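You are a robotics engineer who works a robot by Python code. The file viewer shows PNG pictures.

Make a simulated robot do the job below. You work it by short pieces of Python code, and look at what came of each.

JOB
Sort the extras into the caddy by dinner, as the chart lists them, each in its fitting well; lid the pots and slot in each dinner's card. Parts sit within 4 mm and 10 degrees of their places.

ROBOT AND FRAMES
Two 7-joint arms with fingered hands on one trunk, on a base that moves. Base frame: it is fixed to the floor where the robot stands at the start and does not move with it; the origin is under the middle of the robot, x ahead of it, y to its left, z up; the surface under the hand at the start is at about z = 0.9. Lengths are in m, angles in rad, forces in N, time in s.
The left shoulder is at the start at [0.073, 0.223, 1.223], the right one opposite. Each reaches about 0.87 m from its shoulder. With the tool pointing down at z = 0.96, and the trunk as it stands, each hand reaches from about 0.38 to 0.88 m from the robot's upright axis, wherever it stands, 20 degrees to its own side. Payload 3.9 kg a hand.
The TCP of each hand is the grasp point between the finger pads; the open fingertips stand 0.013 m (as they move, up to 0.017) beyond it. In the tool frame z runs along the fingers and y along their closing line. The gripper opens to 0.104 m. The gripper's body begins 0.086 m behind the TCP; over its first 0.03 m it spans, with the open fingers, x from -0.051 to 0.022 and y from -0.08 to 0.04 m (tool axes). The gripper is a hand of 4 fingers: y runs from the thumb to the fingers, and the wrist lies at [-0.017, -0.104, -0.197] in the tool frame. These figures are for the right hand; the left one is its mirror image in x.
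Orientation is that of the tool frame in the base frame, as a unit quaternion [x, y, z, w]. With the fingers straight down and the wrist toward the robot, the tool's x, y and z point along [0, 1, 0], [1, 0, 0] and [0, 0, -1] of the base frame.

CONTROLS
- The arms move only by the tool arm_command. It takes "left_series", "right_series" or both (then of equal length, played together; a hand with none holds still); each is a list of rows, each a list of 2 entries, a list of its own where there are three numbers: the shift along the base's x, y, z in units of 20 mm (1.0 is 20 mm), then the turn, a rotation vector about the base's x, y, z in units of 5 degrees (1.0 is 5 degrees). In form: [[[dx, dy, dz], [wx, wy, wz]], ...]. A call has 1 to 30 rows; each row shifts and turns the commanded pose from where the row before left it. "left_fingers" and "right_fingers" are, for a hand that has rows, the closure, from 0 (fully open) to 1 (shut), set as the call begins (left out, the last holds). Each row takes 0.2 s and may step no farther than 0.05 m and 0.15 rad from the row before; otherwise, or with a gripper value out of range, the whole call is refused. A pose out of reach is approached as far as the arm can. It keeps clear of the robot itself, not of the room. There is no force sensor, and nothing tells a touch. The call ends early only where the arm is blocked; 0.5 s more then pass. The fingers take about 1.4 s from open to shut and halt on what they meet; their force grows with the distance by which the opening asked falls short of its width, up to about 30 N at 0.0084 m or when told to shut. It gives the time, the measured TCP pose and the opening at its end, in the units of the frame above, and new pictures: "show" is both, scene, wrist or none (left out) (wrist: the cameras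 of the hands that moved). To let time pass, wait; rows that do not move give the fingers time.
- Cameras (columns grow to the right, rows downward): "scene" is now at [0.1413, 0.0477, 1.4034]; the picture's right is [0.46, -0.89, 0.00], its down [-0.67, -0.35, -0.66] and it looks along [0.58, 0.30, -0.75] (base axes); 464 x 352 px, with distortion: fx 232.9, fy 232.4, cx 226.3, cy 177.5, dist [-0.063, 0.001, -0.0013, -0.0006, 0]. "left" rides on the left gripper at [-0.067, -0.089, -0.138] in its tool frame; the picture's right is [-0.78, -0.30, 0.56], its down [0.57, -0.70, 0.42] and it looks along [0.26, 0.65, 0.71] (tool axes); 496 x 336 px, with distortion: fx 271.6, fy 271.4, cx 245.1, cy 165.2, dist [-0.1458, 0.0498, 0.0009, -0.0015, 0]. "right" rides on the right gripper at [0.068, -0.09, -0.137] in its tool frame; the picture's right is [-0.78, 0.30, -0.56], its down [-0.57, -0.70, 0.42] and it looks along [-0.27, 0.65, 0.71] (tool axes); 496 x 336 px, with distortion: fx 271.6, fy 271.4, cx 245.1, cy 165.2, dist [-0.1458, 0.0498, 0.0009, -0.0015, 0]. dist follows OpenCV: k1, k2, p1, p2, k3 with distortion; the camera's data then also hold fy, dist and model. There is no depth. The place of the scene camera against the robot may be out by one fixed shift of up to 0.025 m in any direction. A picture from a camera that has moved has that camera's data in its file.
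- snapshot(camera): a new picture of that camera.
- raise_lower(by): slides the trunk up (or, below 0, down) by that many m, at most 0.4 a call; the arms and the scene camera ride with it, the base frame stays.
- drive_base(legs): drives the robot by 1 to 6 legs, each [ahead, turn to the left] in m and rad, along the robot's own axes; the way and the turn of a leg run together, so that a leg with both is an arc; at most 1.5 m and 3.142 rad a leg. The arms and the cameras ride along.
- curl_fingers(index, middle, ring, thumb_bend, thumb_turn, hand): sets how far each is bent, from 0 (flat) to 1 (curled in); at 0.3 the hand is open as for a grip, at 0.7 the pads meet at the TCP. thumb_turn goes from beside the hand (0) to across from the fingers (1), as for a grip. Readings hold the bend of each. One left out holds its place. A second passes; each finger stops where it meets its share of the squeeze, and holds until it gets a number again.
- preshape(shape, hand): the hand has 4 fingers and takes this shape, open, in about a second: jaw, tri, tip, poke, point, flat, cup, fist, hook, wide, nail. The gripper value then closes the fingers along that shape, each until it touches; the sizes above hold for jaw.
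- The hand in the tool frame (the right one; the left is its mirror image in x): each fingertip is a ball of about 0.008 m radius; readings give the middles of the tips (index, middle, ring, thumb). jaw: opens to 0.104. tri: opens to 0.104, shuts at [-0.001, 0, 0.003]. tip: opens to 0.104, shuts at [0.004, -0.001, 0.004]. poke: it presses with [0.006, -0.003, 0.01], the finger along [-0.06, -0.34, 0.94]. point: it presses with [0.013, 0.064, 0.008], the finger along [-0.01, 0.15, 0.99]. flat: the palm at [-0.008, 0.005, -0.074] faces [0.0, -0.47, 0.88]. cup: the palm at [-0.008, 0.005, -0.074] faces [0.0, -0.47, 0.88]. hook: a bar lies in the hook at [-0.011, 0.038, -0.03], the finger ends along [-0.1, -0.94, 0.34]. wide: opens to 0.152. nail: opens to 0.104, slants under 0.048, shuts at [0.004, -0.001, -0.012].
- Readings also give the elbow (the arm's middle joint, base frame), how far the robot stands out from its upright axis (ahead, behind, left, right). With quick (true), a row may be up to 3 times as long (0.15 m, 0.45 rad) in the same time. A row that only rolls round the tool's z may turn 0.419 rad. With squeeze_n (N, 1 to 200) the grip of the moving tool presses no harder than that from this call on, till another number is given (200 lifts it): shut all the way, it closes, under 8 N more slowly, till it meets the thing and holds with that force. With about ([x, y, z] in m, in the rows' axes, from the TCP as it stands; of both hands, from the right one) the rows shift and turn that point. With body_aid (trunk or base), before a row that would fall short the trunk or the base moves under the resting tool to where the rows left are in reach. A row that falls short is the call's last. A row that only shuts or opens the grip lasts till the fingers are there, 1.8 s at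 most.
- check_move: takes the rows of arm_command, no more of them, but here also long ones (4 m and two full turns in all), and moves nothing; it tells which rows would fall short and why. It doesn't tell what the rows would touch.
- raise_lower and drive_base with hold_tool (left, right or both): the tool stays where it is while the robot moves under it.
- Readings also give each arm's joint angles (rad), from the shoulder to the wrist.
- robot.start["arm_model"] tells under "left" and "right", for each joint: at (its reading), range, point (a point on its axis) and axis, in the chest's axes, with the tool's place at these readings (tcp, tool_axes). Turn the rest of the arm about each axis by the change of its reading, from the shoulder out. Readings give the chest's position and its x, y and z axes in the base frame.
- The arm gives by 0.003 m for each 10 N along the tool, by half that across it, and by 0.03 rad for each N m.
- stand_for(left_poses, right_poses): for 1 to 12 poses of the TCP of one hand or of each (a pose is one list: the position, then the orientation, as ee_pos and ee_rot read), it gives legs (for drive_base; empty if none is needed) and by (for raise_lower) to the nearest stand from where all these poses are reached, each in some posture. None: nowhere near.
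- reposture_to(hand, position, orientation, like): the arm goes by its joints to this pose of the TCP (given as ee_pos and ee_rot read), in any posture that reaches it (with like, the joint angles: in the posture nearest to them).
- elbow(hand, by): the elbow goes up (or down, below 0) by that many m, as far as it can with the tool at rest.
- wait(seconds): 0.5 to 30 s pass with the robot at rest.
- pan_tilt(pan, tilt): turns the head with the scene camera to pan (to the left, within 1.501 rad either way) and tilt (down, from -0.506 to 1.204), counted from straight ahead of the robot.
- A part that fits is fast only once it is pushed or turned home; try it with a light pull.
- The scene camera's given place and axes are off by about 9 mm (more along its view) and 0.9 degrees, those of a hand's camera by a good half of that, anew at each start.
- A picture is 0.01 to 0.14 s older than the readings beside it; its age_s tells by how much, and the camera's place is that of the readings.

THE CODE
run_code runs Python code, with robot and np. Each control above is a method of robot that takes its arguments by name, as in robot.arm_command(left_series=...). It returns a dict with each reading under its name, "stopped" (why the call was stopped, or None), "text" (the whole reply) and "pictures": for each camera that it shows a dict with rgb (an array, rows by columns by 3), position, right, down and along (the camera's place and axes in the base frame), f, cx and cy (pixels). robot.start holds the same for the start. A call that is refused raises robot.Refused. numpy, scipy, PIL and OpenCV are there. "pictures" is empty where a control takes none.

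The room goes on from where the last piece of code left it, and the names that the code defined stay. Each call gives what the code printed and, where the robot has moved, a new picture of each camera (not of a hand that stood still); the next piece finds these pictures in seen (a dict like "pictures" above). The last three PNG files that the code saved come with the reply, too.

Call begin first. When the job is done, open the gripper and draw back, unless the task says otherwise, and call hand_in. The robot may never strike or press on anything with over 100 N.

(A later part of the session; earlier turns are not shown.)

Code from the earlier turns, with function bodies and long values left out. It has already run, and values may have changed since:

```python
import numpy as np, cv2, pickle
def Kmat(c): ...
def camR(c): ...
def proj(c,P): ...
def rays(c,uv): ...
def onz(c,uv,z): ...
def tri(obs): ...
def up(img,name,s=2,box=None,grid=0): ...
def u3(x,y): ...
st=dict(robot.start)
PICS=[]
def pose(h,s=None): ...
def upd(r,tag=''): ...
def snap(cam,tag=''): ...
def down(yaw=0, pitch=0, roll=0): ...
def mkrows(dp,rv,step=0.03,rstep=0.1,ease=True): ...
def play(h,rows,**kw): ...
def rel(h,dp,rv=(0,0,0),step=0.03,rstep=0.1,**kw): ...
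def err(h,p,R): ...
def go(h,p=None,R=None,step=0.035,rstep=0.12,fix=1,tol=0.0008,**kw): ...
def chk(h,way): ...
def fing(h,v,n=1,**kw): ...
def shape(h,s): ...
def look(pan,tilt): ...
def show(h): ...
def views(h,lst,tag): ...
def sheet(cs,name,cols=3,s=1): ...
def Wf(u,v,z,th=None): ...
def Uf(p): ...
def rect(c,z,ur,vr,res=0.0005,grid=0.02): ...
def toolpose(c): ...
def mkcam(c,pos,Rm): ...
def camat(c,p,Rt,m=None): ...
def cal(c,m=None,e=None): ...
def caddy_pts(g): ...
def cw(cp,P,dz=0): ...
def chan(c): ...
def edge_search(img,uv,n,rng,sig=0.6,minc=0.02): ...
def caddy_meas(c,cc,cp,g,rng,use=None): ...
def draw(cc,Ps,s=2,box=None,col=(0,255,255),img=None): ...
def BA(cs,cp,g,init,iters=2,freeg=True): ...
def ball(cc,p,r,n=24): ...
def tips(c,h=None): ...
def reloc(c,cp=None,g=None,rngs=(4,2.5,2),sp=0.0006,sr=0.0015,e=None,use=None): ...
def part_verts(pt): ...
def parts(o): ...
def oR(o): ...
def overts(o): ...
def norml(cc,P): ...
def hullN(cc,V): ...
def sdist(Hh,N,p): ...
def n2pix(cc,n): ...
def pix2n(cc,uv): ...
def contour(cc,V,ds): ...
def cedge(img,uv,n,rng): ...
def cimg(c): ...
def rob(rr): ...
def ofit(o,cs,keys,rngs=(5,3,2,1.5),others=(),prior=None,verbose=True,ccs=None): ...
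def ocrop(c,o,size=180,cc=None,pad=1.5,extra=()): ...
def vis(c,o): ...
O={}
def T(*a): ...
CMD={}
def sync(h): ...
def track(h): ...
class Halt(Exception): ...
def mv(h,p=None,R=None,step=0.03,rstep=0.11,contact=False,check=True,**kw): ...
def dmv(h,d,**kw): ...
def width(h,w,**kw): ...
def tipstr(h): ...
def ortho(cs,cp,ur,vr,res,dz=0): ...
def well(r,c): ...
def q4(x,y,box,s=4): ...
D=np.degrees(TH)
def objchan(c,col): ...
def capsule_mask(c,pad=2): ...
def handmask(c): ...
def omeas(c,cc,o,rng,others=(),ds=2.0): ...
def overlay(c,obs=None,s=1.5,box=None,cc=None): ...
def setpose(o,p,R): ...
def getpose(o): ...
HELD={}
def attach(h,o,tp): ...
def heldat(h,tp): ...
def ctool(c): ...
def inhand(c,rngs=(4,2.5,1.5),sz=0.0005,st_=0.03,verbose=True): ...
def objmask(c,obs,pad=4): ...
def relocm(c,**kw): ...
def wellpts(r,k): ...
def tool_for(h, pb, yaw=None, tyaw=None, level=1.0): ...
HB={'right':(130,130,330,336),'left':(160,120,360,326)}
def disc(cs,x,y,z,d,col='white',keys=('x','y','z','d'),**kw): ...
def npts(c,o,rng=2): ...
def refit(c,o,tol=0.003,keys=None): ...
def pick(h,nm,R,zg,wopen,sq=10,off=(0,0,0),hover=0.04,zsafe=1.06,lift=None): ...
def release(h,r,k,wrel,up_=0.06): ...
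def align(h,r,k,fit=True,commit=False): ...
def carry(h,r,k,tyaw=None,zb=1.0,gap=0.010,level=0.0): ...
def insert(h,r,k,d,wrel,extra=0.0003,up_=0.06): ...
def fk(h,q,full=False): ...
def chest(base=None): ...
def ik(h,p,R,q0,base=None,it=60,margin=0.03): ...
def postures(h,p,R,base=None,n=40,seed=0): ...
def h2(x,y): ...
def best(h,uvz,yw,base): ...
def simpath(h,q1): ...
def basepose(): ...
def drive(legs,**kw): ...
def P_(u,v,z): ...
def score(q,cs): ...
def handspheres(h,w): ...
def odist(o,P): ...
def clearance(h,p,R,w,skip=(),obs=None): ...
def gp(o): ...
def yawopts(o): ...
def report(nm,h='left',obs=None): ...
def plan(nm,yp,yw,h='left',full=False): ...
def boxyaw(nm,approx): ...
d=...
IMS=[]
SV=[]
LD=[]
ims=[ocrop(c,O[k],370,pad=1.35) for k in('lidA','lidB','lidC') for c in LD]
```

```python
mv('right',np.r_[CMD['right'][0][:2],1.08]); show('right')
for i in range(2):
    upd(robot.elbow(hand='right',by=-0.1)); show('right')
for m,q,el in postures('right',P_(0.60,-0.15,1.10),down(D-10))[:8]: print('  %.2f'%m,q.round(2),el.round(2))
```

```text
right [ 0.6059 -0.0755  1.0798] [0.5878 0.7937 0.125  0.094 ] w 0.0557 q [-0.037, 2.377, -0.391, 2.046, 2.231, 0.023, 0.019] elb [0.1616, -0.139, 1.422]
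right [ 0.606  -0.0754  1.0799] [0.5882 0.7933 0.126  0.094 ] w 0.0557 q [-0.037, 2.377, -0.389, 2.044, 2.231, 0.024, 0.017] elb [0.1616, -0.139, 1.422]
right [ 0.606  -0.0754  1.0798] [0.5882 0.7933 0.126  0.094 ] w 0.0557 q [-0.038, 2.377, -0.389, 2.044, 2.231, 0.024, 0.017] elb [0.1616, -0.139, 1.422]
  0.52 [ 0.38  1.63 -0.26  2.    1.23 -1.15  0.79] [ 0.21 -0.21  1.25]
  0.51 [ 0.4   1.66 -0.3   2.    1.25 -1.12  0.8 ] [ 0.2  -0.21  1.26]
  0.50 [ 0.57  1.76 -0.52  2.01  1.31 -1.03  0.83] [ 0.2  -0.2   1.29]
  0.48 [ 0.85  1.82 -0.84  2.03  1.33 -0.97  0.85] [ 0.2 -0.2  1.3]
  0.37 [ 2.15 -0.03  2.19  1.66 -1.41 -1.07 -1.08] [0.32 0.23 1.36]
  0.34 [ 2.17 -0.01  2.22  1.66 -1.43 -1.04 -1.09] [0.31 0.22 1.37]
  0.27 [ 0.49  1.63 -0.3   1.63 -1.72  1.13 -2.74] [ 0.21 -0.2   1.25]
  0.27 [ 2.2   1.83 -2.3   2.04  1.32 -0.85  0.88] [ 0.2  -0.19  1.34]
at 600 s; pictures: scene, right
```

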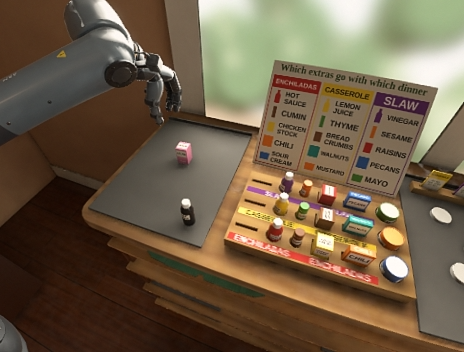

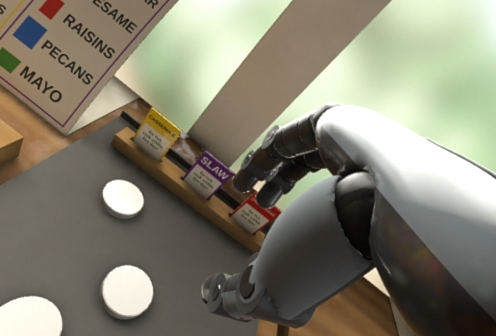

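```python
def repost(h,p,R,like):
    q1,e,el=ik(h,p,R,like); print('to',q1.round(2),e); simpath(h,q1)
    r=robot.reposture_to(hand=h,position=np.array(p).tolist(),orientation=R.as_quat().tolist(),like=q1.tolist()); upd(r); sync(h); show(h)
repost('right',P_(0.60,-0.15,1.12),down(D-10),[0.3,1.5,-0.2,2.0,1.2,-1.2,0.8])
drive([[-0.04,0]])
for r_,nm in(('ench','sour'),('cass','mustard'),('slaw','mayo')):
    w=well(r_,'pot'); print(nm,[(y,round(c*1e3),n[:3]) for y in(-90,-75,-60,-45,-30,-15,0,15,30) for c,n in [clearance('right',(w[0],w[1],0.960),down(D+y),0.062,[nm])]])
for k,r_ in(('lidC','ench'),('lidB','cass'),('lidA','slaw')):
    q=O[k]; w=well(r_,'pot')
    for y in(-45,-30,-10):
        print(k,y,chk('right',[((q['x'],q['y'],1.0),down(D+y)),((q['x'],q['y'],0.918),down(D+y)),((q['x'],q['y'],1.02),down(D+y)),((w[0],w[1],1.02),down(D+y)),((w[0],w[1],0.95),down(D+y))])['text'].split('\n')[0][:120])
```

```text
to [ 0.38  1.55 -0.17  1.98  1.22 -1.26  0.75] 7.287044719078647e-05
  tcp [ 0.58 -0.2   1.07] [ 0.6  -0.14  1.12]
  cam [ 0.44 -0.14  1.18] [ 0.52 -0.07  1.26]
  wrist [ 0.42 -0.23  1.24] [ 0.49 -0.15  1.32]
  elbow [ 0.12 -0.25  1.23] [ 0.17 -0.17  1.42]
right [ 0.6176 -0.0242  1.1195] [0.696 0.718 0.    0.   ] w 0.0557 q [0.372, 1.534, -0.154, 1.976, 1.21, -1.272, 0.742] elb [0.214, -0.2039, 1.226]
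base u,v,head [-0.0196  0.2614  0.0075] None
sour [(-90, -4, 'chi'), (-75, -2, 'chi'), (-60, 9, 'chi'), (-45, 11, 'mus'), (-30, 2, 'mus'), (-15, -1, 'mus'), (0, 0, 'mus'), (15, -2, 'mus'), (30, 1, 'mus')]
mustard [(-90, -4, 'wal'), (-75, -2, 'wal'), (-60, 9, 'wal'), (-45, 11, 'may'), (-30, 2, 'may'), (-15, -1, 'may'), (0, 0, 'may'), (15, -2, 'may'), (30, 1, 'may')]
mayo [(-90, -4, 'pec'), (-75, -1, 'pec'), (-60, 9, 'pec'), (-45, 21, 'mus'), (-30, 11, 'mus'), (-15, 4, 'mus'), (0, 2, 'mus'), (15, 4, 'mus'), (30, 11, 'mus')]
lidC -45 every row is in reach
lidC -30 every row is in reach
lidC -10 every row is in reach
lidB -45 every row is in reach
lidB -30 every row is in reach
lidB -10 every row is in reach
lidA -45 every row is in reach
lidA -30 every row is in reach
lidA -10 every row is in reach
at 603 s; pictures: scene, right, left
```

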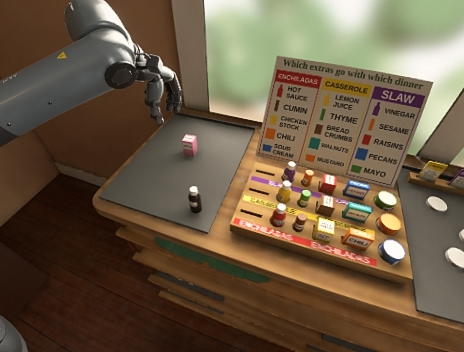

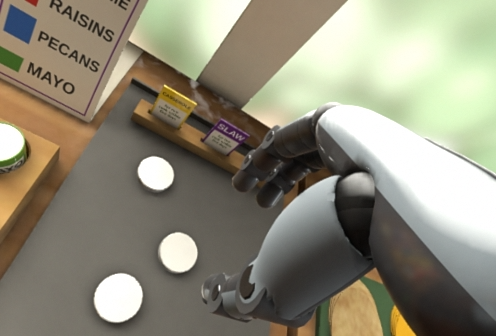

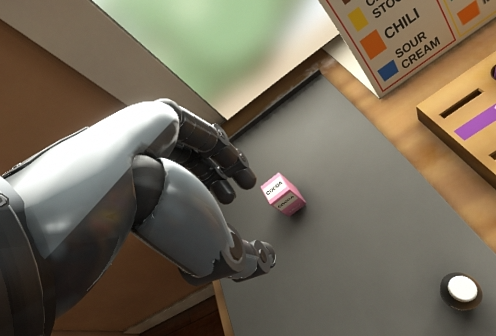

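```python
_objchan=objchan
def objchan(c,col):
    if col=='green': return c['rgb'][...,1].astype(np.float32)/255
    return _objchan(c,col)
PV=[]
for (u,v,z),R in (((0.53,-0.03,1.06),down(D,-15)),((0.60,-0.03,1.06),down(D,-15)),((0.66,-0.04,1.07),down(D+15,-15)),((0.54,-0.03,1.05),down(D-50,-5)),((0.47,-0.02,1.05),down(D-45,0)),((0.61,-0.03,1.05),down(D-50,-5))):
    try: mv('right',P_(u,v,z),R)
    except Halt as e: print((u,v),str(e)[:150]); continue
    PV.append(snap('right','pots')); print(PV[-1]['id'],relocm(PV[-1],sp=0.001,sr=0.002))
RIM={}
for r_,nm,col in(('ench','sour','white'),('cass','mustard','green'),('slaw','mayo','white')):
    w=well(r_,'pot'); q=dict(name=nm,kind='cyl',x=w[0],y=w[1],z=0.955,d=0.0435,h=1e-5,col=col)
    ofit(q,[c for c in PV+SV if vis(c,q)>0.85],['x','y','z','d'],(3,2,1.5),others=O.values()); RIM[nm]=q; print('  off well',(q['x']-w[0])*1e3,(q['y']-w[1])*1e3)
    O[nm].update(x=q['x'],y=q['y'])
sheet([overlay(c,RIM.values(),1) for c in PV],'a.png',3)
```

```text
212 (24, 0.12858754363241212, array([ 0.1129,  0.0816, -0.6887, -0.3874, -0.0407, -0.0762]))
213 None
214 None
215 None
216 None
217 None
sour x=449.7(0.0) y=141.9(0.0) z=951.9(0.2) d=44.4(0.0) n [101, 110] med 0.22
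  off well -0.5512755690628146 -0.3013857768825179
mustard x=522.4(0.0) y=156.7(0.0) z=950.4(0.2) d=45.5(0.1) n [83, 90, 69, 94, 76] med 0.74
  off well -0.2589705693888389 -0.6277520525868885
mayo x=594.0(0.0) y=172.6(0.0) z=955.4(0.1) d=43.6(0.0) n [67, 80, 88, 101, 84, 110, 66, 64] med 0.39
  off well -1.1051928049552462 0.03550469629057251
at 613 s; pictures: scene, right, a.png
```

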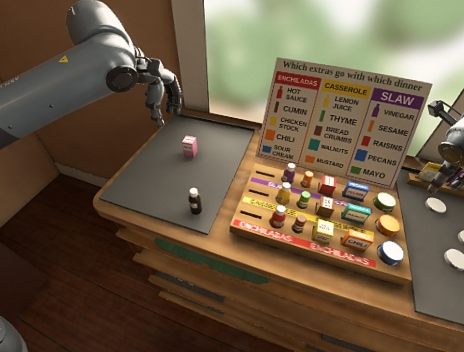

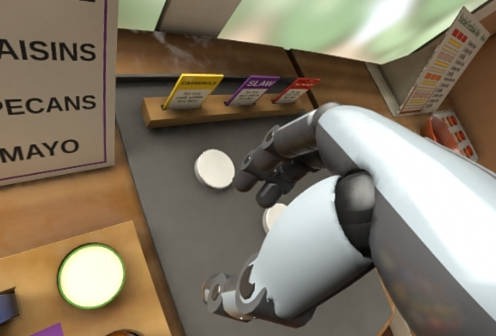

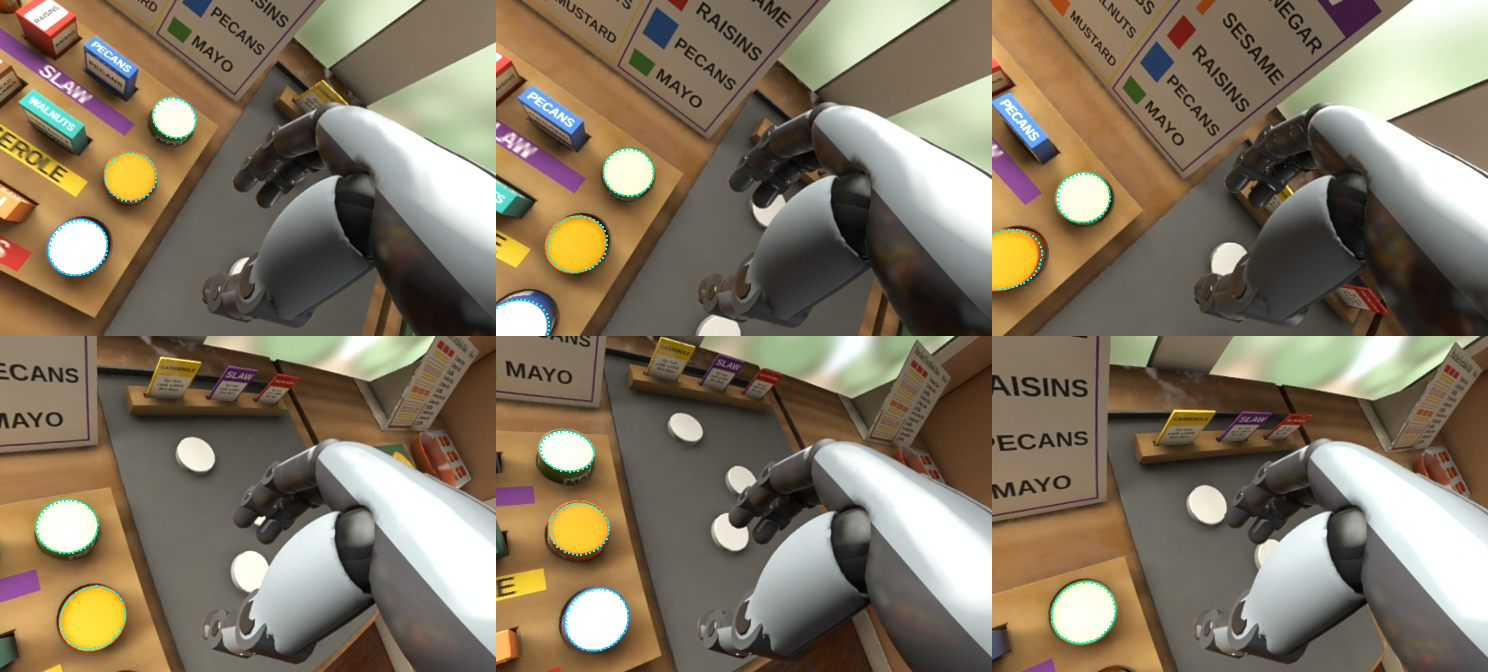

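```python
for nm in RIM:
    q=RIM[nm]; q.update(z=0.9552,d=0.0436)
    cs=[c for c in PV+SV if vis(c,q)>0.85]
    ofit(q,cs,['x','y','d'],(1.5,1.2),others=O.values()); O[nm].update(x=q['x'],y=q['y'])
    print([tuple(((np.array([k['x'],k['y']])-[q['x'],q['y']])*1e3).round(1)) for c in cs for k in [ofit(dict(q),[c],['x','y','d'],(1.5,1.2),verbose=False)]])
sheet([ocrop(PICS[i],RIM[n],300,pad=1.3) for i,n in((212,'mustard'),(213,'mustard'),(215,'mustard'),(216,'sour'),(217,'mayo'))],'b.png',5)
h='right'; q=O['lidC']; R=down(D-50); width(h,0.072)
t=np.array([q['x'],q['y'],0])+R.apply([0.0005,-0.0007,0])
mv(h,t+[0,0,1.02],R); mv(h,t+[0,0,0.96],step=0.02); a=snap(h); k=refit(a,q)
mv(h,t+[0,0,0.935],step=0.012)
for z in(0.926,0.923,0.921,0.9195):
    print(z,mv(h,t+[0,0,z],step=0.005,contact=z<0.925),tipstr(h))
b=snap(h); k=refit(b,q); show(h)
sheet([overlay(c,[q],2,HB[h]) for c in(a,b)],'a.png',4)
```

```text
sour x=449.6(0.1) y=142.1(0.0) d=43.8(0.1) n [101, 110] med 0.58
[(np.float64(0.5), np.float64(-0.3)), (np.float64(-0.2), np.float64(0.1))]
mustard x=521.8(0.1) y=155.9(0.0) d=44.3(0.1) n [59, 75, 70, 52, 37] med 0.56
[(np.float64(-0.8), np.float64(0.4)), (np.float64(0.1), np.float64(-0.0)), (np.float64(-0.5), np.float64(-0.2)), (np.float64(-1.1), np.float64(0.8)), (np.float64(-1.1), np.float64(1.2))]
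mayo x=594.0(0.0) y=172.6(0.0) d=43.6(0.0) n [67, 80, 88, 101, 84, 110, 66, 64] med 0.37
[(np.float64(0.2), np.float64(-0.0)), (np.float64(0.3), np.float64(-0.2)), (np.float64(-0.3), np.float64(0.1)), (np.float64(0.2), np.float64(0.0)), (np.float64(-0.0), np.float64(0.2)), (np.float64(-0.4), np.float64(-0.6)), (np.float64(-0.1), np.float64(0.5)), (np.float64(-0.2), np.float64(0.4))]
lidC x=539.4(0.1) y=-19.0(0.1) n [105] med 0.60
0.926 [ 1.6983 -1.327   1.6   ] [[11, 42, 4], [-12, 44, 5], [-31, -7, -54], [-1, -43, 3]]
0.923 [ 0.1983  0.273  -1.6   ] [[11, 42, 4], [-12, 44, 5], [-31, -7, -54], [-1, -43, 3]]
0.921 [1.1983 0.673  1.1   ] [[11, 42, 4], [-12, 44, 5], [-31, -7, -54], [-1, -43, 3]]
0.9195 [1.1983 0.673  2.1   ] [[11, 42, 4], [-12, 44, 5], [-31, -7, -54], [-1, -43, 3]]
lidC x=539.5(0.1) y=-19.2(0.1) n [82] med 0.38
right [ 0.5398 -0.018   0.9216] [0.8994 0.4372 0.     0.002 ] w 0.0711 q [0.438, 1.405, -0.791, 2.068, 0.62, -1.403, 1.775] elb [0.1898, -0.2004, 1.1771]
at 621 s; pictures: scene, right, b.png, a.png
```

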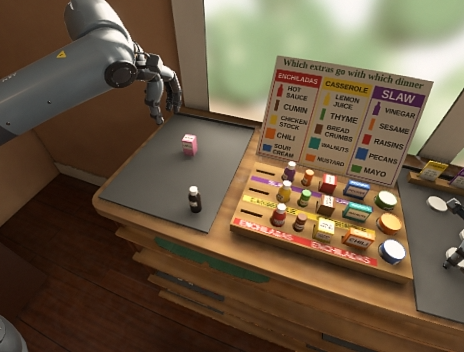

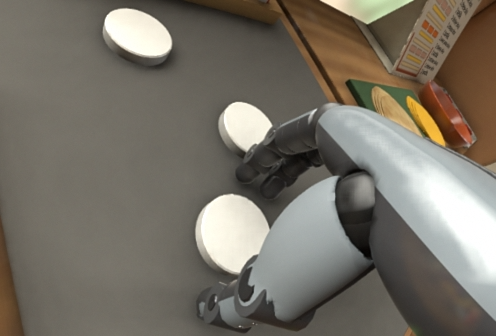

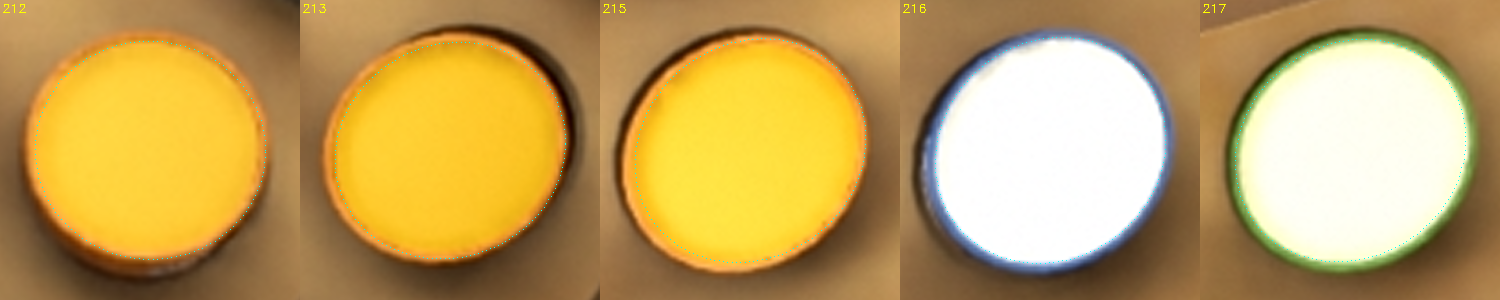

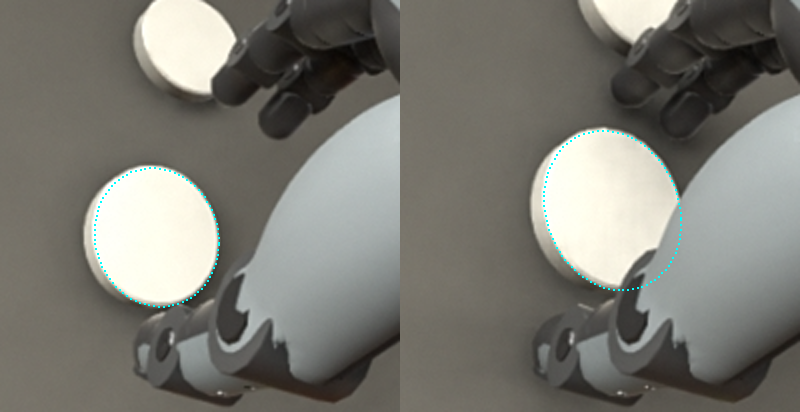

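```python
print(ctool(b)[0],CMD[h][0])
print(mv(h,t+[0,0,0.9185],contact=True),tipstr(h)); b=snap(h); print(ctool(b)[0])
q.update(x=k['x'],y=k['y'],z=0.9055,h=0.0105,d=0.0508,rx=0,ry=0)
attach(h,q,(ctool(b)[0],CMD[h][1])); print(HELD[h]['p'])
fing(h,1.0,squeeze_n=8); print(st['right_width'],tipstr(h)); c1=snap(h)
dmv(h,(0,0,0.008),step=0.004); dmv(h,(0,0,0.03),step=0.01); c2=snap(h); print(st['right_width'],tipstr(h))
ims=[overlay(b,[q],2,HB[h]),overlay(c1,[q],2,HB[h])]; heldat(h,ctool(c2)); ims.append(overlay(c2,[q],2,HB[h])); sheet(ims,'a.png',4)
```

```text
[ 0.539  -0.0188  0.9207] [ 0.5386 -0.0187  0.9195]
[0.2983 0.273  2.6   ] [[11, 42, 4], [-12, 44, 5], [-31, -7, -54], [-1, -43, 3]]
[ 0.5386 -0.019   0.9204]
[0.0004 0.0009 0.0149]
0.0555 [[10, 32, 4], [-11, 36, 4], [-31, -7, -54], [0, -36, 3]]
0.042 [[9, 25, 4], [-11, 28, 3], [-29, -5, -64], [-1, -33, 3]]
at 624 s; pictures: scene, right, a.png
```

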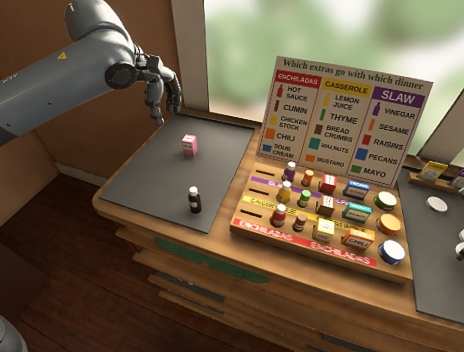

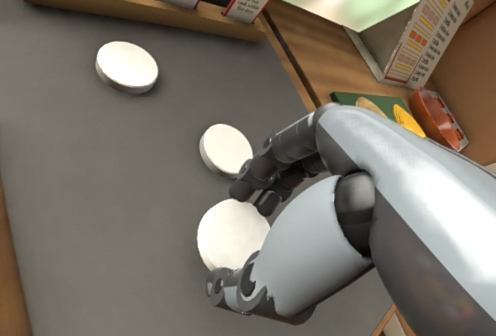

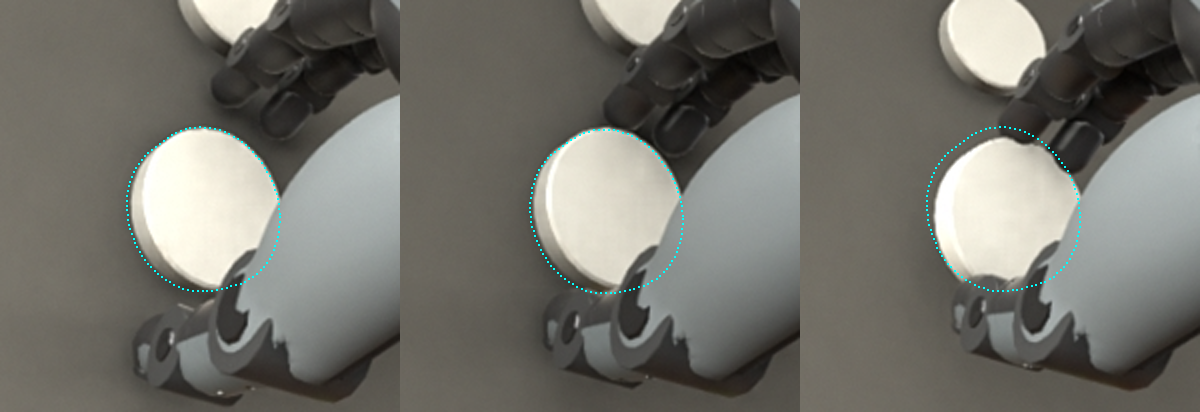

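```python
k=dict(q,z=0.9075,h=0.0085,rx=0,ry=0,x=0.5394,y=-0.019,piv=0.008,col='white')
ofit(k,[b,a],['x','y','z','h','d'],(2,1.5))
k2=dict(heldat(h,ctool(c2))); k2.update(h=k['h'],z=k2['z']+0.002,piv=0.006,d=k['d'])
ofit(k2,[c2],['x','y','z','rx','ry'],(5,3,2,1.5),prior=dict(z=0.003,rx=0.2,ry=0.2)); print(ctool(c2)[0])
def gam(im,g=0.6): return (255*(im/255.)**g).astype(np.uint8)
sheet([gam(overlay(b,[k],5,(180,160,300,300))),gam(overlay(c2,[k2],5,(180,160,300,300)))],'a.png',2)
```

```text
lidC x=539.0(0.1) y=-18.5(0.4) z=908.6(0.7) h=9.4(0.4) d=50.0(0.3) n [81, 105] med 0.43
lidC x=536.1(0.5) y=-18.5(1.0) z=944.4(1.9) rx=-0.7(3.4) ry=-2.7(2.3) n [45] med 0.16
[ 0.5393 -0.0184  0.9558]
at 624 s; pictures: a.png
```

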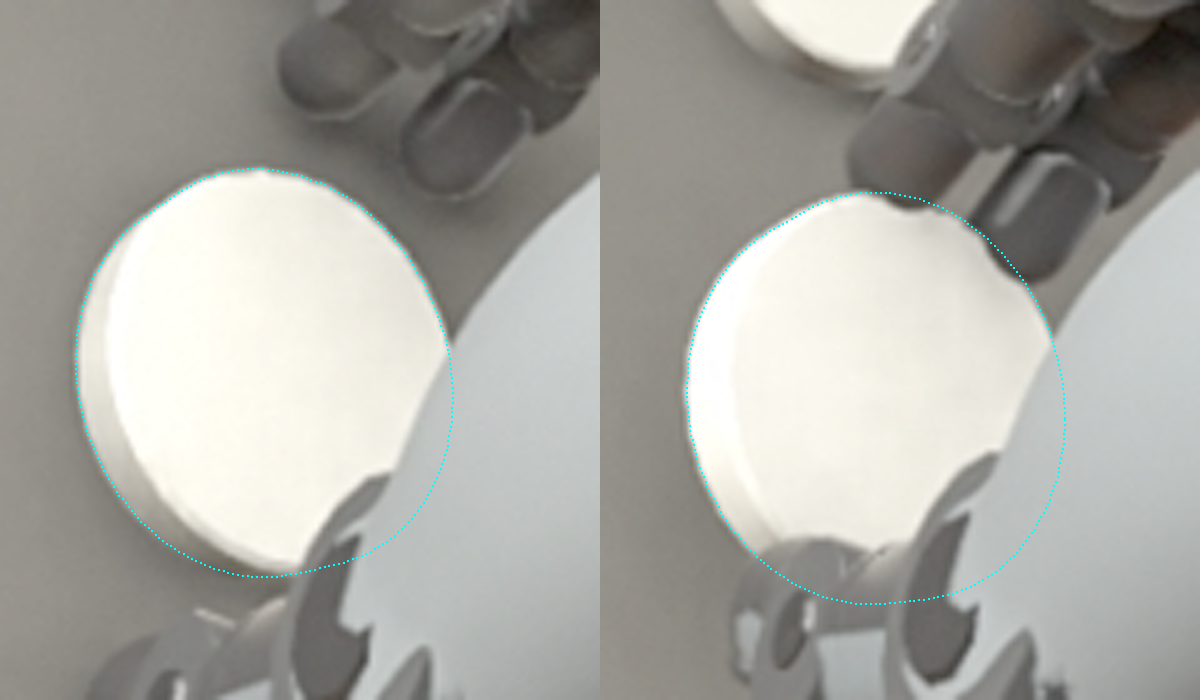

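```python
print(mv(h,t+[0,0,0.928],step=0.008)); print(mv(h,t+[0,0,0.9222],step=0.003,contact=True),tipstr(h))
width(h,0.060); HELD.pop(h); dmv(h,(0,0,0.012),step=0.006); a=snap(h); print(tipstr(h))
for nm in('lidA','lidB','lidC'): O[nm].update(z=0.9075,h=0.009,d=0.0505,rx=0,ry=0,piv=0.0)
q.update(x=0.539,y=-0.019); ofit(q,[a],['x','y'],(5,3,2,1.5))
t=np.array([q['x'],q['y'],0])+R.apply([0.0005,-0.0007,0])
mv(h,t+[0,0,0.926],step=0.005); print(mv(h,t+[0,0,0.9203],step=0.003,contact=True)); b=snap(h); print(ctool(b)[0]); k=refit(b,q); q.update(k)
attach(h,q,ctool(b)); print(HELD[h]['p'])
fing(h,1.0,squeeze_n=14); print(st['right_width'],tipstr(h)); fing(h,1.0,n=3); print(st['right_width'],tipstr(h)); c1=snap(h)
sheet([gam(overlay(c,[q],4,(180,160,300,300))) for c in(a,b,c1)],'a.png',3)
```

```text
[ 0.3983  0.373  -0.2   ]
[-0.4017 -0.427   0.2   ] [[9, 25, 4], [-11, 28, 3], [-29, -5, -64], [-1, -33, 3]]
[[10, 38, 4], [-11, 39, 4], [-30, -7, -55], [0, -39, 2]]
lidC x=535.8(0.1) y=-21.0(0.1) n [73] med 0.20
[-0.1383 -0.5082  2.6   ]
[ 0.5355 -0.0211  0.9216]
lidC x=536.6(0.1) y=-21.6(0.1) n [78] med 0.33
[0.0003 0.0012 0.0141]
0.0462 [[10, 32, 4], [-11, 29, 4], [-30, -7, -55], [0, -33, 2]]
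0.0412 [[9, 29, 5], [-11, 28, 4], [-30, -7, -60], [0, -31, 3]]
at 633 s; pictures: scene, right, a.png
```

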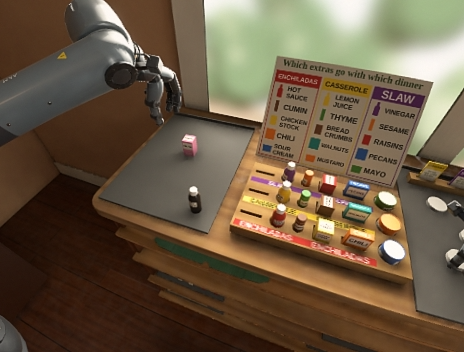

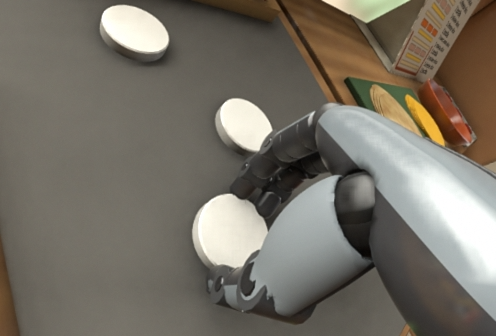

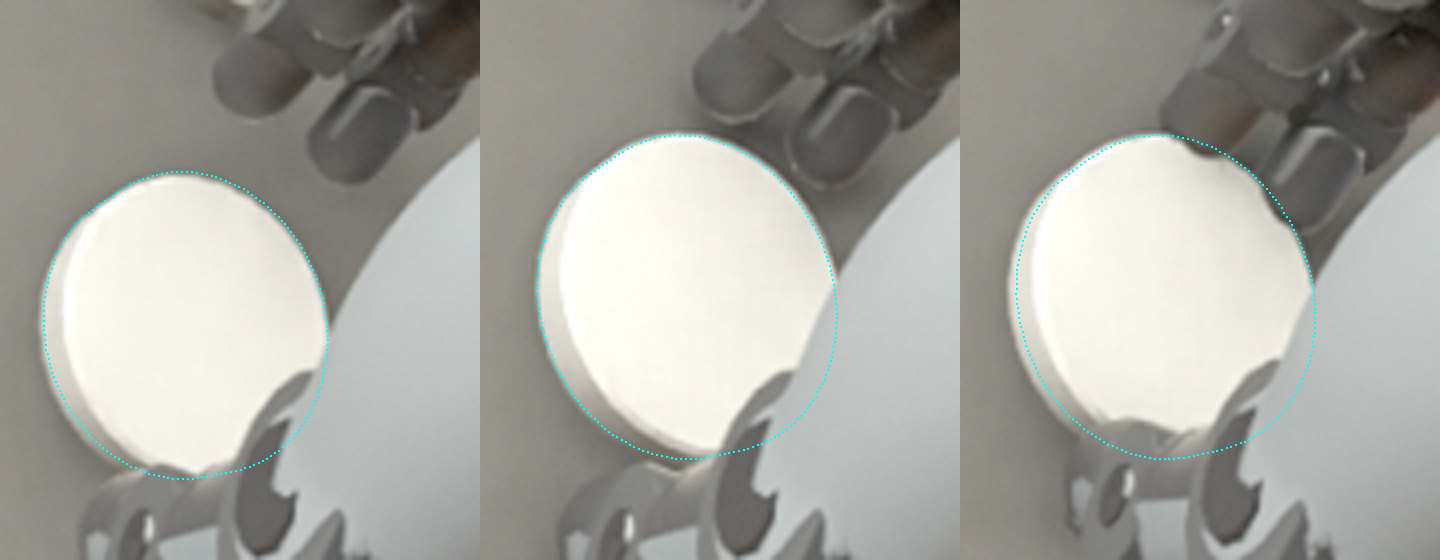

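```python
k=dict(q); ofit(k,[c1],['x','y'],(3,2,1.5)); q.update(k); attach(h,q,ctool(c1)); print(HELD[h]['p'])
dmv(h,(0,0,0.008),step=0.004); dmv(h,(0,0,0.05),step=0.012); c2=snap(h); print(st['right_width'],tipstr(h))
heldat(h,ctool(c2)); k2=dict(q); ofit(k2,[c2],['x','y'],(3,2,1.5)); print('xy only',(k2['x']-q['x'])*1e3,(k2['y']-q['y'])*1e3)
k3=dict(q); ofit(k3,[c2],['x','y','z','rx','ry'],(3,2,1.5),prior=dict(z=0.0005,rx=0.05,ry=0.05)); print(q['x'],q['y'],q['z'])
df=np.clip(128+2*(c2['rgb'].astype(int)-c1['rgb']),0,255).astype(np.uint8)
sheet([gam(overlay(c2,[q],4,(180,160,300,300))),up(df,None,4,(180,160,300,300))],'a.png',3)
```

```text
lidC x=536.3(0.1) y=-20.4(0.1) n [50] med 0.20
[0.0013 0.0001 0.0143]
0.0314 [[8, 25, 4], [-11, 23, 2], [-30, -4, -64], [0, -26, 3]]
lidC x=531.8(0.1) y=-15.0(0.1) n [56] med 0.39
xy only -3.907046326041108 4.82610678865408
lidC x=531.6(0.2) y=-15.0(0.2) z=963.4(0.5) rx=-2.5(1.9) ry=-3.0(1.6) n [56] med 0.24
0.5357147910636724 -0.019789955006512167 0.9633783723034768
at 635 s; pictures: scene, right, a.png
```

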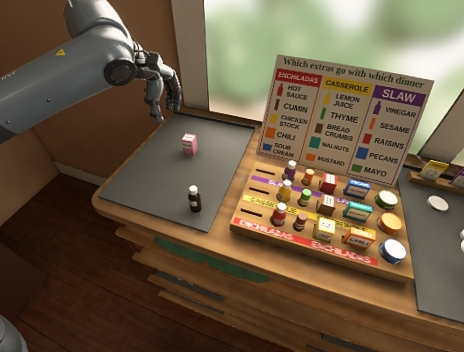

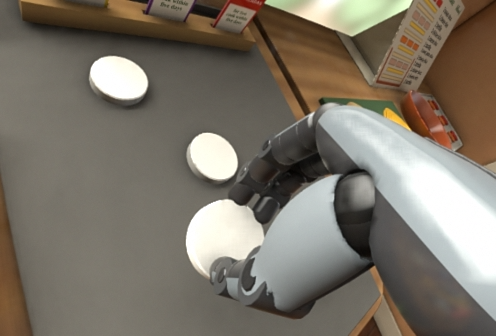

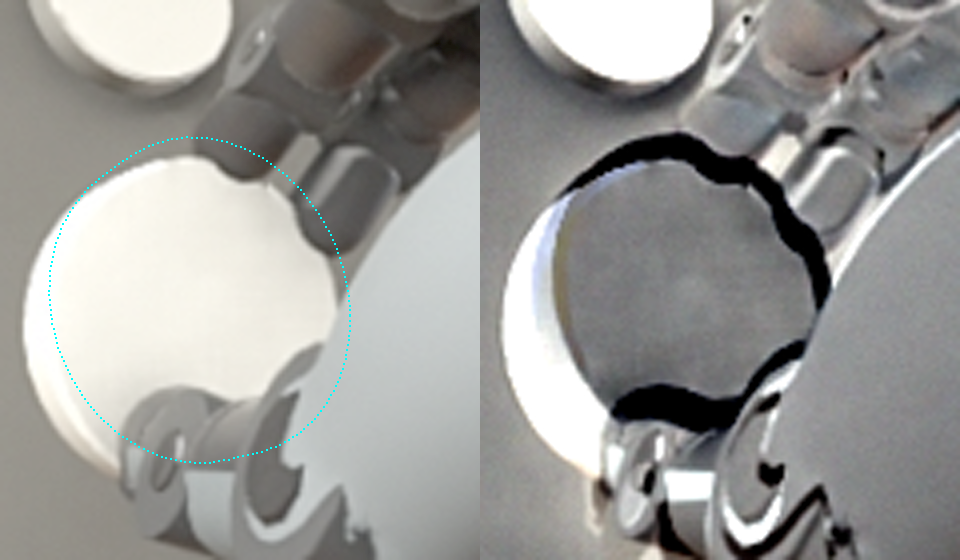

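```python
rows=[[[0,0,-dz/0.02],[0,0,0]] for dz in(0.025,0.018,0.005,0.002)]
r=robot.arm_command(right_series=rows,show='wrist'); c3=upd(r)['right']; CMD[h][0]=CMD[h][0]-[0,0,0.05]; print(CMD[h][0],st['right_ee_pos'],st['right_width'],tipstr(h))
q.update(x=0.5363,y=-0.0204,z=0.9075,rx=0,ry=0,piv=0)
sheet([gam(overlay(c3,[q],4,(160,160,300,300)))],'a.png',3)
```

```text
[ 0.5356 -0.0201  0.9281] [0.5361, -0.0206, 0.9283] 0.0314 [[8, 25, 4], [-11, 23, 2], [-30, -4, -64], [0, -26, 3]]
at 636 s; pictures: scene, right, a.png
```

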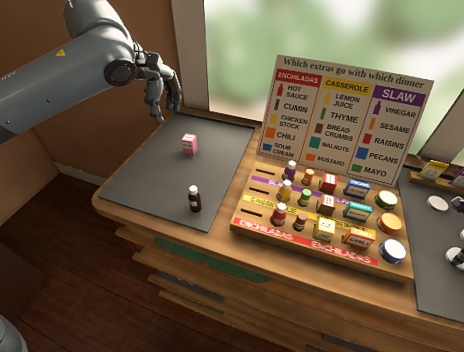

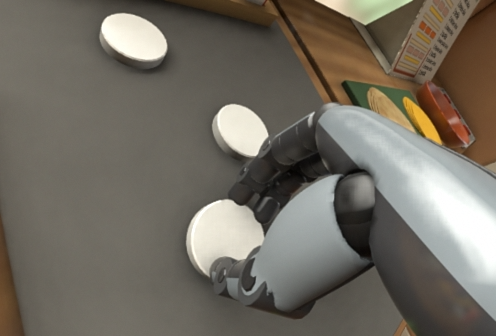

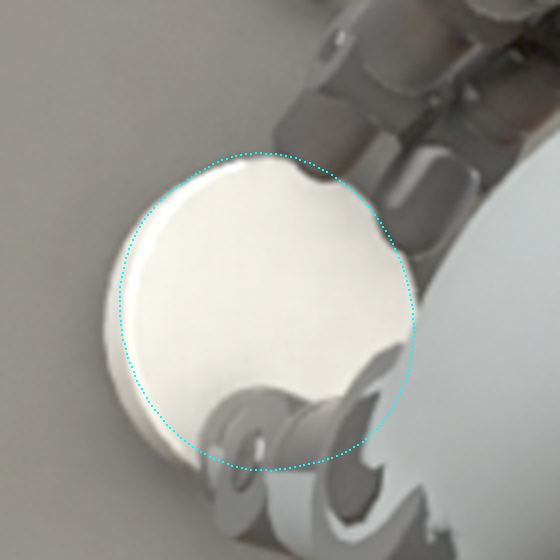

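```python
print(dmv(h,(0,0,-0.0012),contact=True),tipstr(h)); width(h,0.062,squeeze_n=5); HELD.pop(h); dmv(h,(0,0,0.008),step=0.004); a=snap(h)
ofit(q,[a],['x','y'],(6,4,2,1.5))
def lidgrip(nm,R,zc=0.921,sq=5):
    q=O[nm]; t=np.array([q['x'],q['y'],0])+R.apply([0.0,-0.0005,0])
    width(h,0.058); mv(h,t+[0,0,0.927],R,step=0.005); print(mv(h,t+[0,0,zc],step=0.003,contact=True)); b=snap(h); print(ctool(b)[0]); q.update(refit(b,q))
    fing(h,1.0,squeeze_n=sq); print(st['right_width'],tipstr(h)); fing(h,1.0,n=4); print(st['right_width'],tipstr(h)); c1=snap(h)
    k=dict(q); ofit(k,[c1],['x','y'],(3,2,1.5)); q.update(k); attach(h,q,ctool(c1)); print(HELD[h]['p']*1e3); i1=gam(overlay(c1,[q],4,(180,160,300,300)))
    dmv(h,(0,0,0.005),step=0.003); fing(h,1.0,n=6); c2=snap(h); print(st['right_width'],tipstr(h))
    heldat(h,ctool(c2)); k2=dict(q); ofit(k2,[c2],['x','y'],(3,2,1.5),verbose=False); print('xy shift',(k2['x']-q['x'])*1e3,(k2['y']-q['y'])*1e3)
    df=np.clip(128+2*(c2['rgb'].astype(int)-c1['rgb']),0,255).astype(np.uint8)
    sheet([i1,gam(overlay(c2,[q],4,(180,160,300,300))),up(df,None,4,(180,160,300,300))],'a.png',3)
    return c1,c2
c1,c2=lidgrip('lidC',R)
```

```text
[ 0.0473 -0.5889  1.3805] [[8, 25, 4], [-11, 23, 2], [-30, -4, -64], [0, -26, 3]]
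lidC x=533.1(0.1) y=-16.9(0.1) n [82] med 0.30
[ 1.5623 -0.7486 -0.6   ]
[ 0.5333 -0.0168  0.9205]
lidC x=533.9(0.1) y=-16.0(0.1) n [77] med 0.22
0.0456 [[10, 31, 4], [-10, 28, 4], [-30, -7, -54], [0, -33, 3]]
0.0438 [[10, 29, 4], [-11, 30, 4], [-30, -6, -62], [0, -31, 3]]
lidC x=534.3(0.1) y=-15.7(0.1) n [50] med 0.16
[ 1.4526  0.2749 12.9998]
0.0438 [[10, 29, 4], [-11, 30, 4], [-30, -6, -63], [0, -31, 3]]
xy shift 0.00747499991626821 -0.005492881971724123
at 646 s; pictures: scene, right, a.png
```

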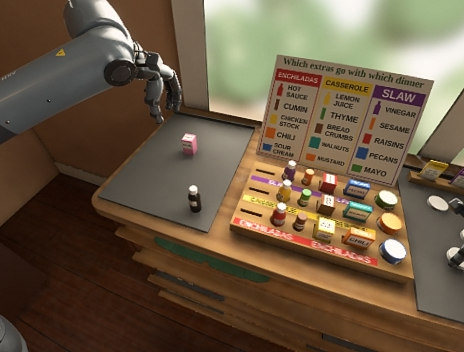

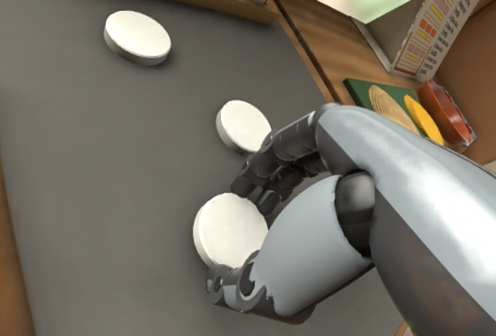

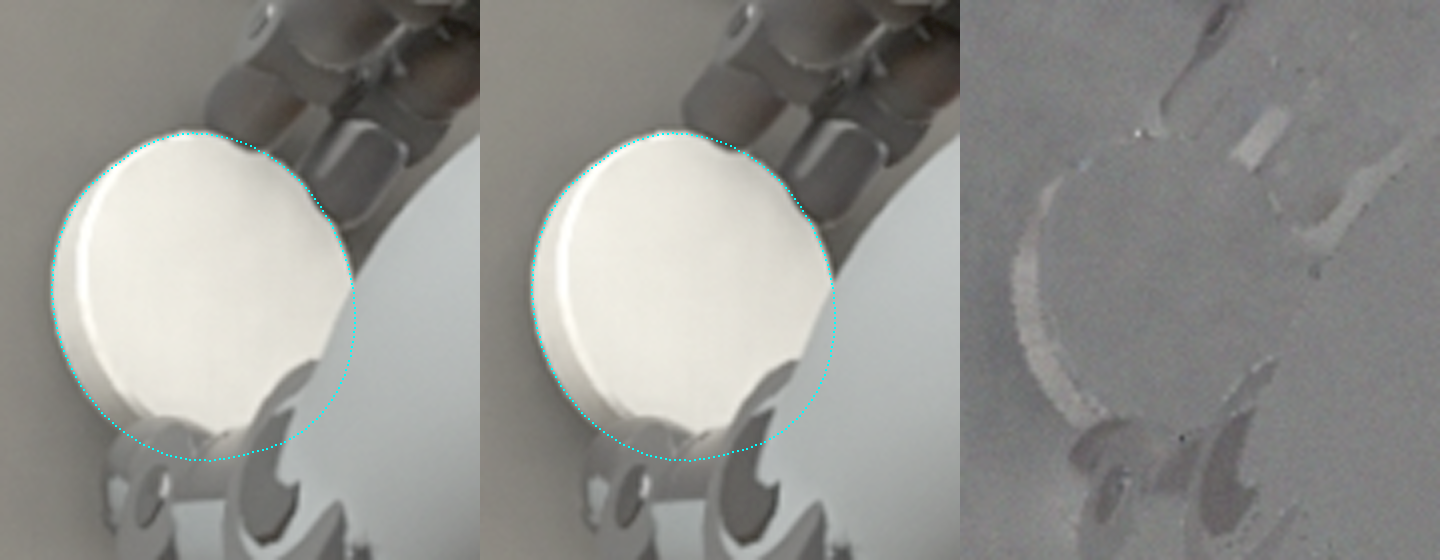

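```python
def rimfit(c,nm,lid):
    k=dict(RIM[nm]); c.pop('hm',None); c['mask']=objmask(c,[lid],pad=3); k['name']='rim'
    ofit(k,[c],['x','y'],(2.5,1.5,1.2),verbose=False,prior=dict(x=0.002,y=0.002)); n=sum(len(m) for m in omeas(c,cal(c),k,1.2)); c.pop('mask'); c.pop('hm',None)
    return k,n
def lidlook(nm):
    c=snap(h); q=heldat(h,ctool(c)); k2=dict(q); ofit(k2,[c],['x','y'],(2,1.5),verbose=False); k,n=rimfit(c,nm,q)
    cc=ctool(c)[0]-CMD[h][0]; d=np.array([k['x']-q['x'],k['y']-q['y']])
    print(' rim n',n,'rim-map',((np.array([k['x'],k['y']])-[RIM[nm]['x'],RIM[nm]['y']])*1e3).round(1),'rim-lid',(d*1e3).round(2),'lid fit shift',((np.array([k2['x']-q['x'],k2['y']-q['y']]))*1e3).round(1),'lid bottom z %.4f'%q['z'],'tool-cmd',(cc*1e3).round(1),'w',st[h+'_width'])
    IMS.append(overlay(c,[q,k],3,(150,160,300,320))); return d,k,c
def lidcarry(nm):
    global IMS; IMS=[]
    mv(h,np.r_[CMD[h][0][:2],1.02],step=0.015); c=snap(h); q=heldat(h,ctool(c)); k2=dict(q); ofit(k2,[c],['x','y'],(3,2,1.5),verbose=False); print('after lift',(k2['x']-q['x'])*1e3,(k2['y']-q['y'])*1e3,st[h+'_width'])
    P=np.array([RIM[nm]['x'],RIM[nm]['y'],0])-CMD[h][1].apply(HELD[h]['p'])
    mv(h,P+[0,0,1.007],step=0.02); ds=[lidlook(nm)[0]]
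    for z in(0.995,0.985,0.976):
        mv(h,P+[0,0,z],step=0.008); ds.append(lidlook(nm)[0])
    sheet(IMS,'a.png',4); return ds
ds=lidcarry('sour')
```

```text
after lift -0.20474446604223928 0.3236353376778658 0.0437
 rim n 46 rim-map [ 0.7 -0.5] rim-lid [0.78 0.04] lid fit shift [-0.1  0.4] lid bottom z 1.0067 tool-cmd [-0.2 -0.6 -0.3] w 0.043
 rim n 41 rim-map [-0.2 -0.9] rim-lid [ 0.32 -0.47] lid fit shift [-0.3 -0.1] lid bottom z 0.9940 tool-cmd [-0.6 -0.5 -0.9] w 0.043
 rim n 35 rim-map [ 0.3 -0.3] rim-lid [ 0.88 -0.34] lid fit shift [-0.2  0.6] lid bottom z 0.9838 tool-cmd [-0.6 -0.  -1. ] w 0.0426
 rim n 30 rim-map [-1.4 -0.3] rim-lid [ 0.84 -0.12] lid fit shift [-0.2  0.6] lid bottom z 0.9750 tool-cmd [-1.9 -0.1 -0.9] w 0.0426
at 654 s; pictures: scene, right, a.png
```

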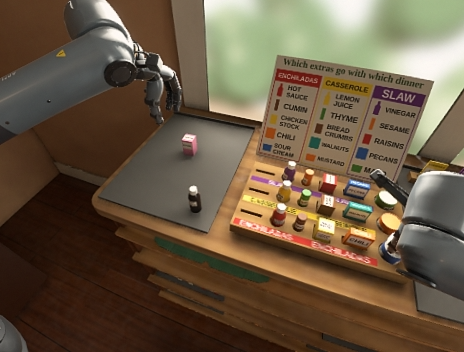

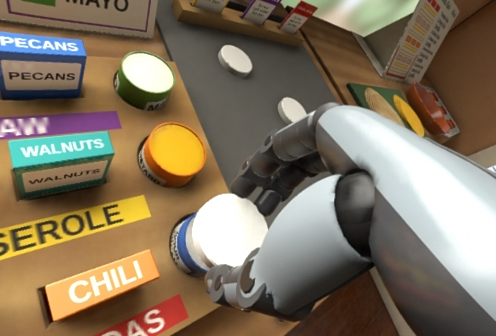

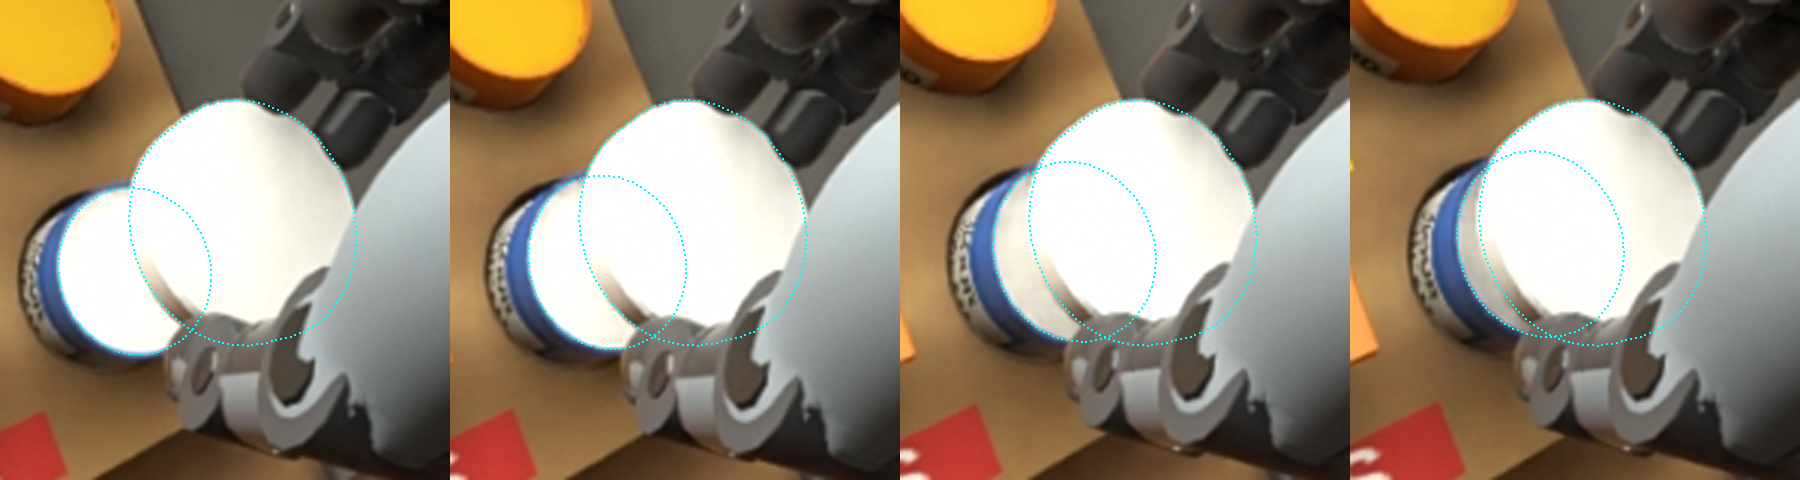

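```python
def lidstep(z,dxy=(0,0)):
    p=CMD[h][0].copy(); p[:2]+=dxy; p[2]=z+HELD[h]['p'][2]
    e=mv(h,p,step=0.003,contact=True); c=snap(h); q=heldat(h,ctool(c)); k2=dict(q); ofit(k2,[c],['x','y'],(3,2,1.5),verbose=False)
    print('z %.4f'%z,'tool-cmd',((ctool(c)[0]-CMD[h][0])*1e3).round(1),'lid shift',(np.array([k2['x']-q['x'],k2['y']-q['y']])*1e3).round(1),st[h+'_width'],tipstr(h))
    IMS.append(overlay(c,[q],2.5,(150,160,300,320))); return c
IMS=[]
lidstep(0.962,(0.0007,-0.0003))
for z in(0.955,0.952,0.949): lidstep(z)
sheet(IMS,'a.png',4)
```

```text
z 0.9620 tool-cmd [-1.4 -0.8 -1.1] lid shift [-0.3  0.6] 0.0426 [[10, 29, 4], [-10, 29, 4], [-29, -6, -63], [0, -31, 3]]
z 0.9550 tool-cmd [-0.  -0.1  0.2] lid shift [-0.3  0.7] 0.0426 [[10, 29, 4], [-10, 29, 4], [-29, -6, -63], [0, -31, 3]]
z 0.9520 tool-cmd [ 0.1 -0.9  0.4] lid shift [-0.1  0.6] 0.0426 [[10, 29, 4], [-10, 29, 4], [-29, -6, -63], [0, -31, 3]]
z 0.9490 tool-cmd [-0.  -1.2  0.5] lid shift [0.3 0. ] 0.0426 [[10, 29, 4], [-10, 29, 4], [-29, -6, -63], [0, -31, 3]]
at 657 s; pictures: scene, right, a.png
```

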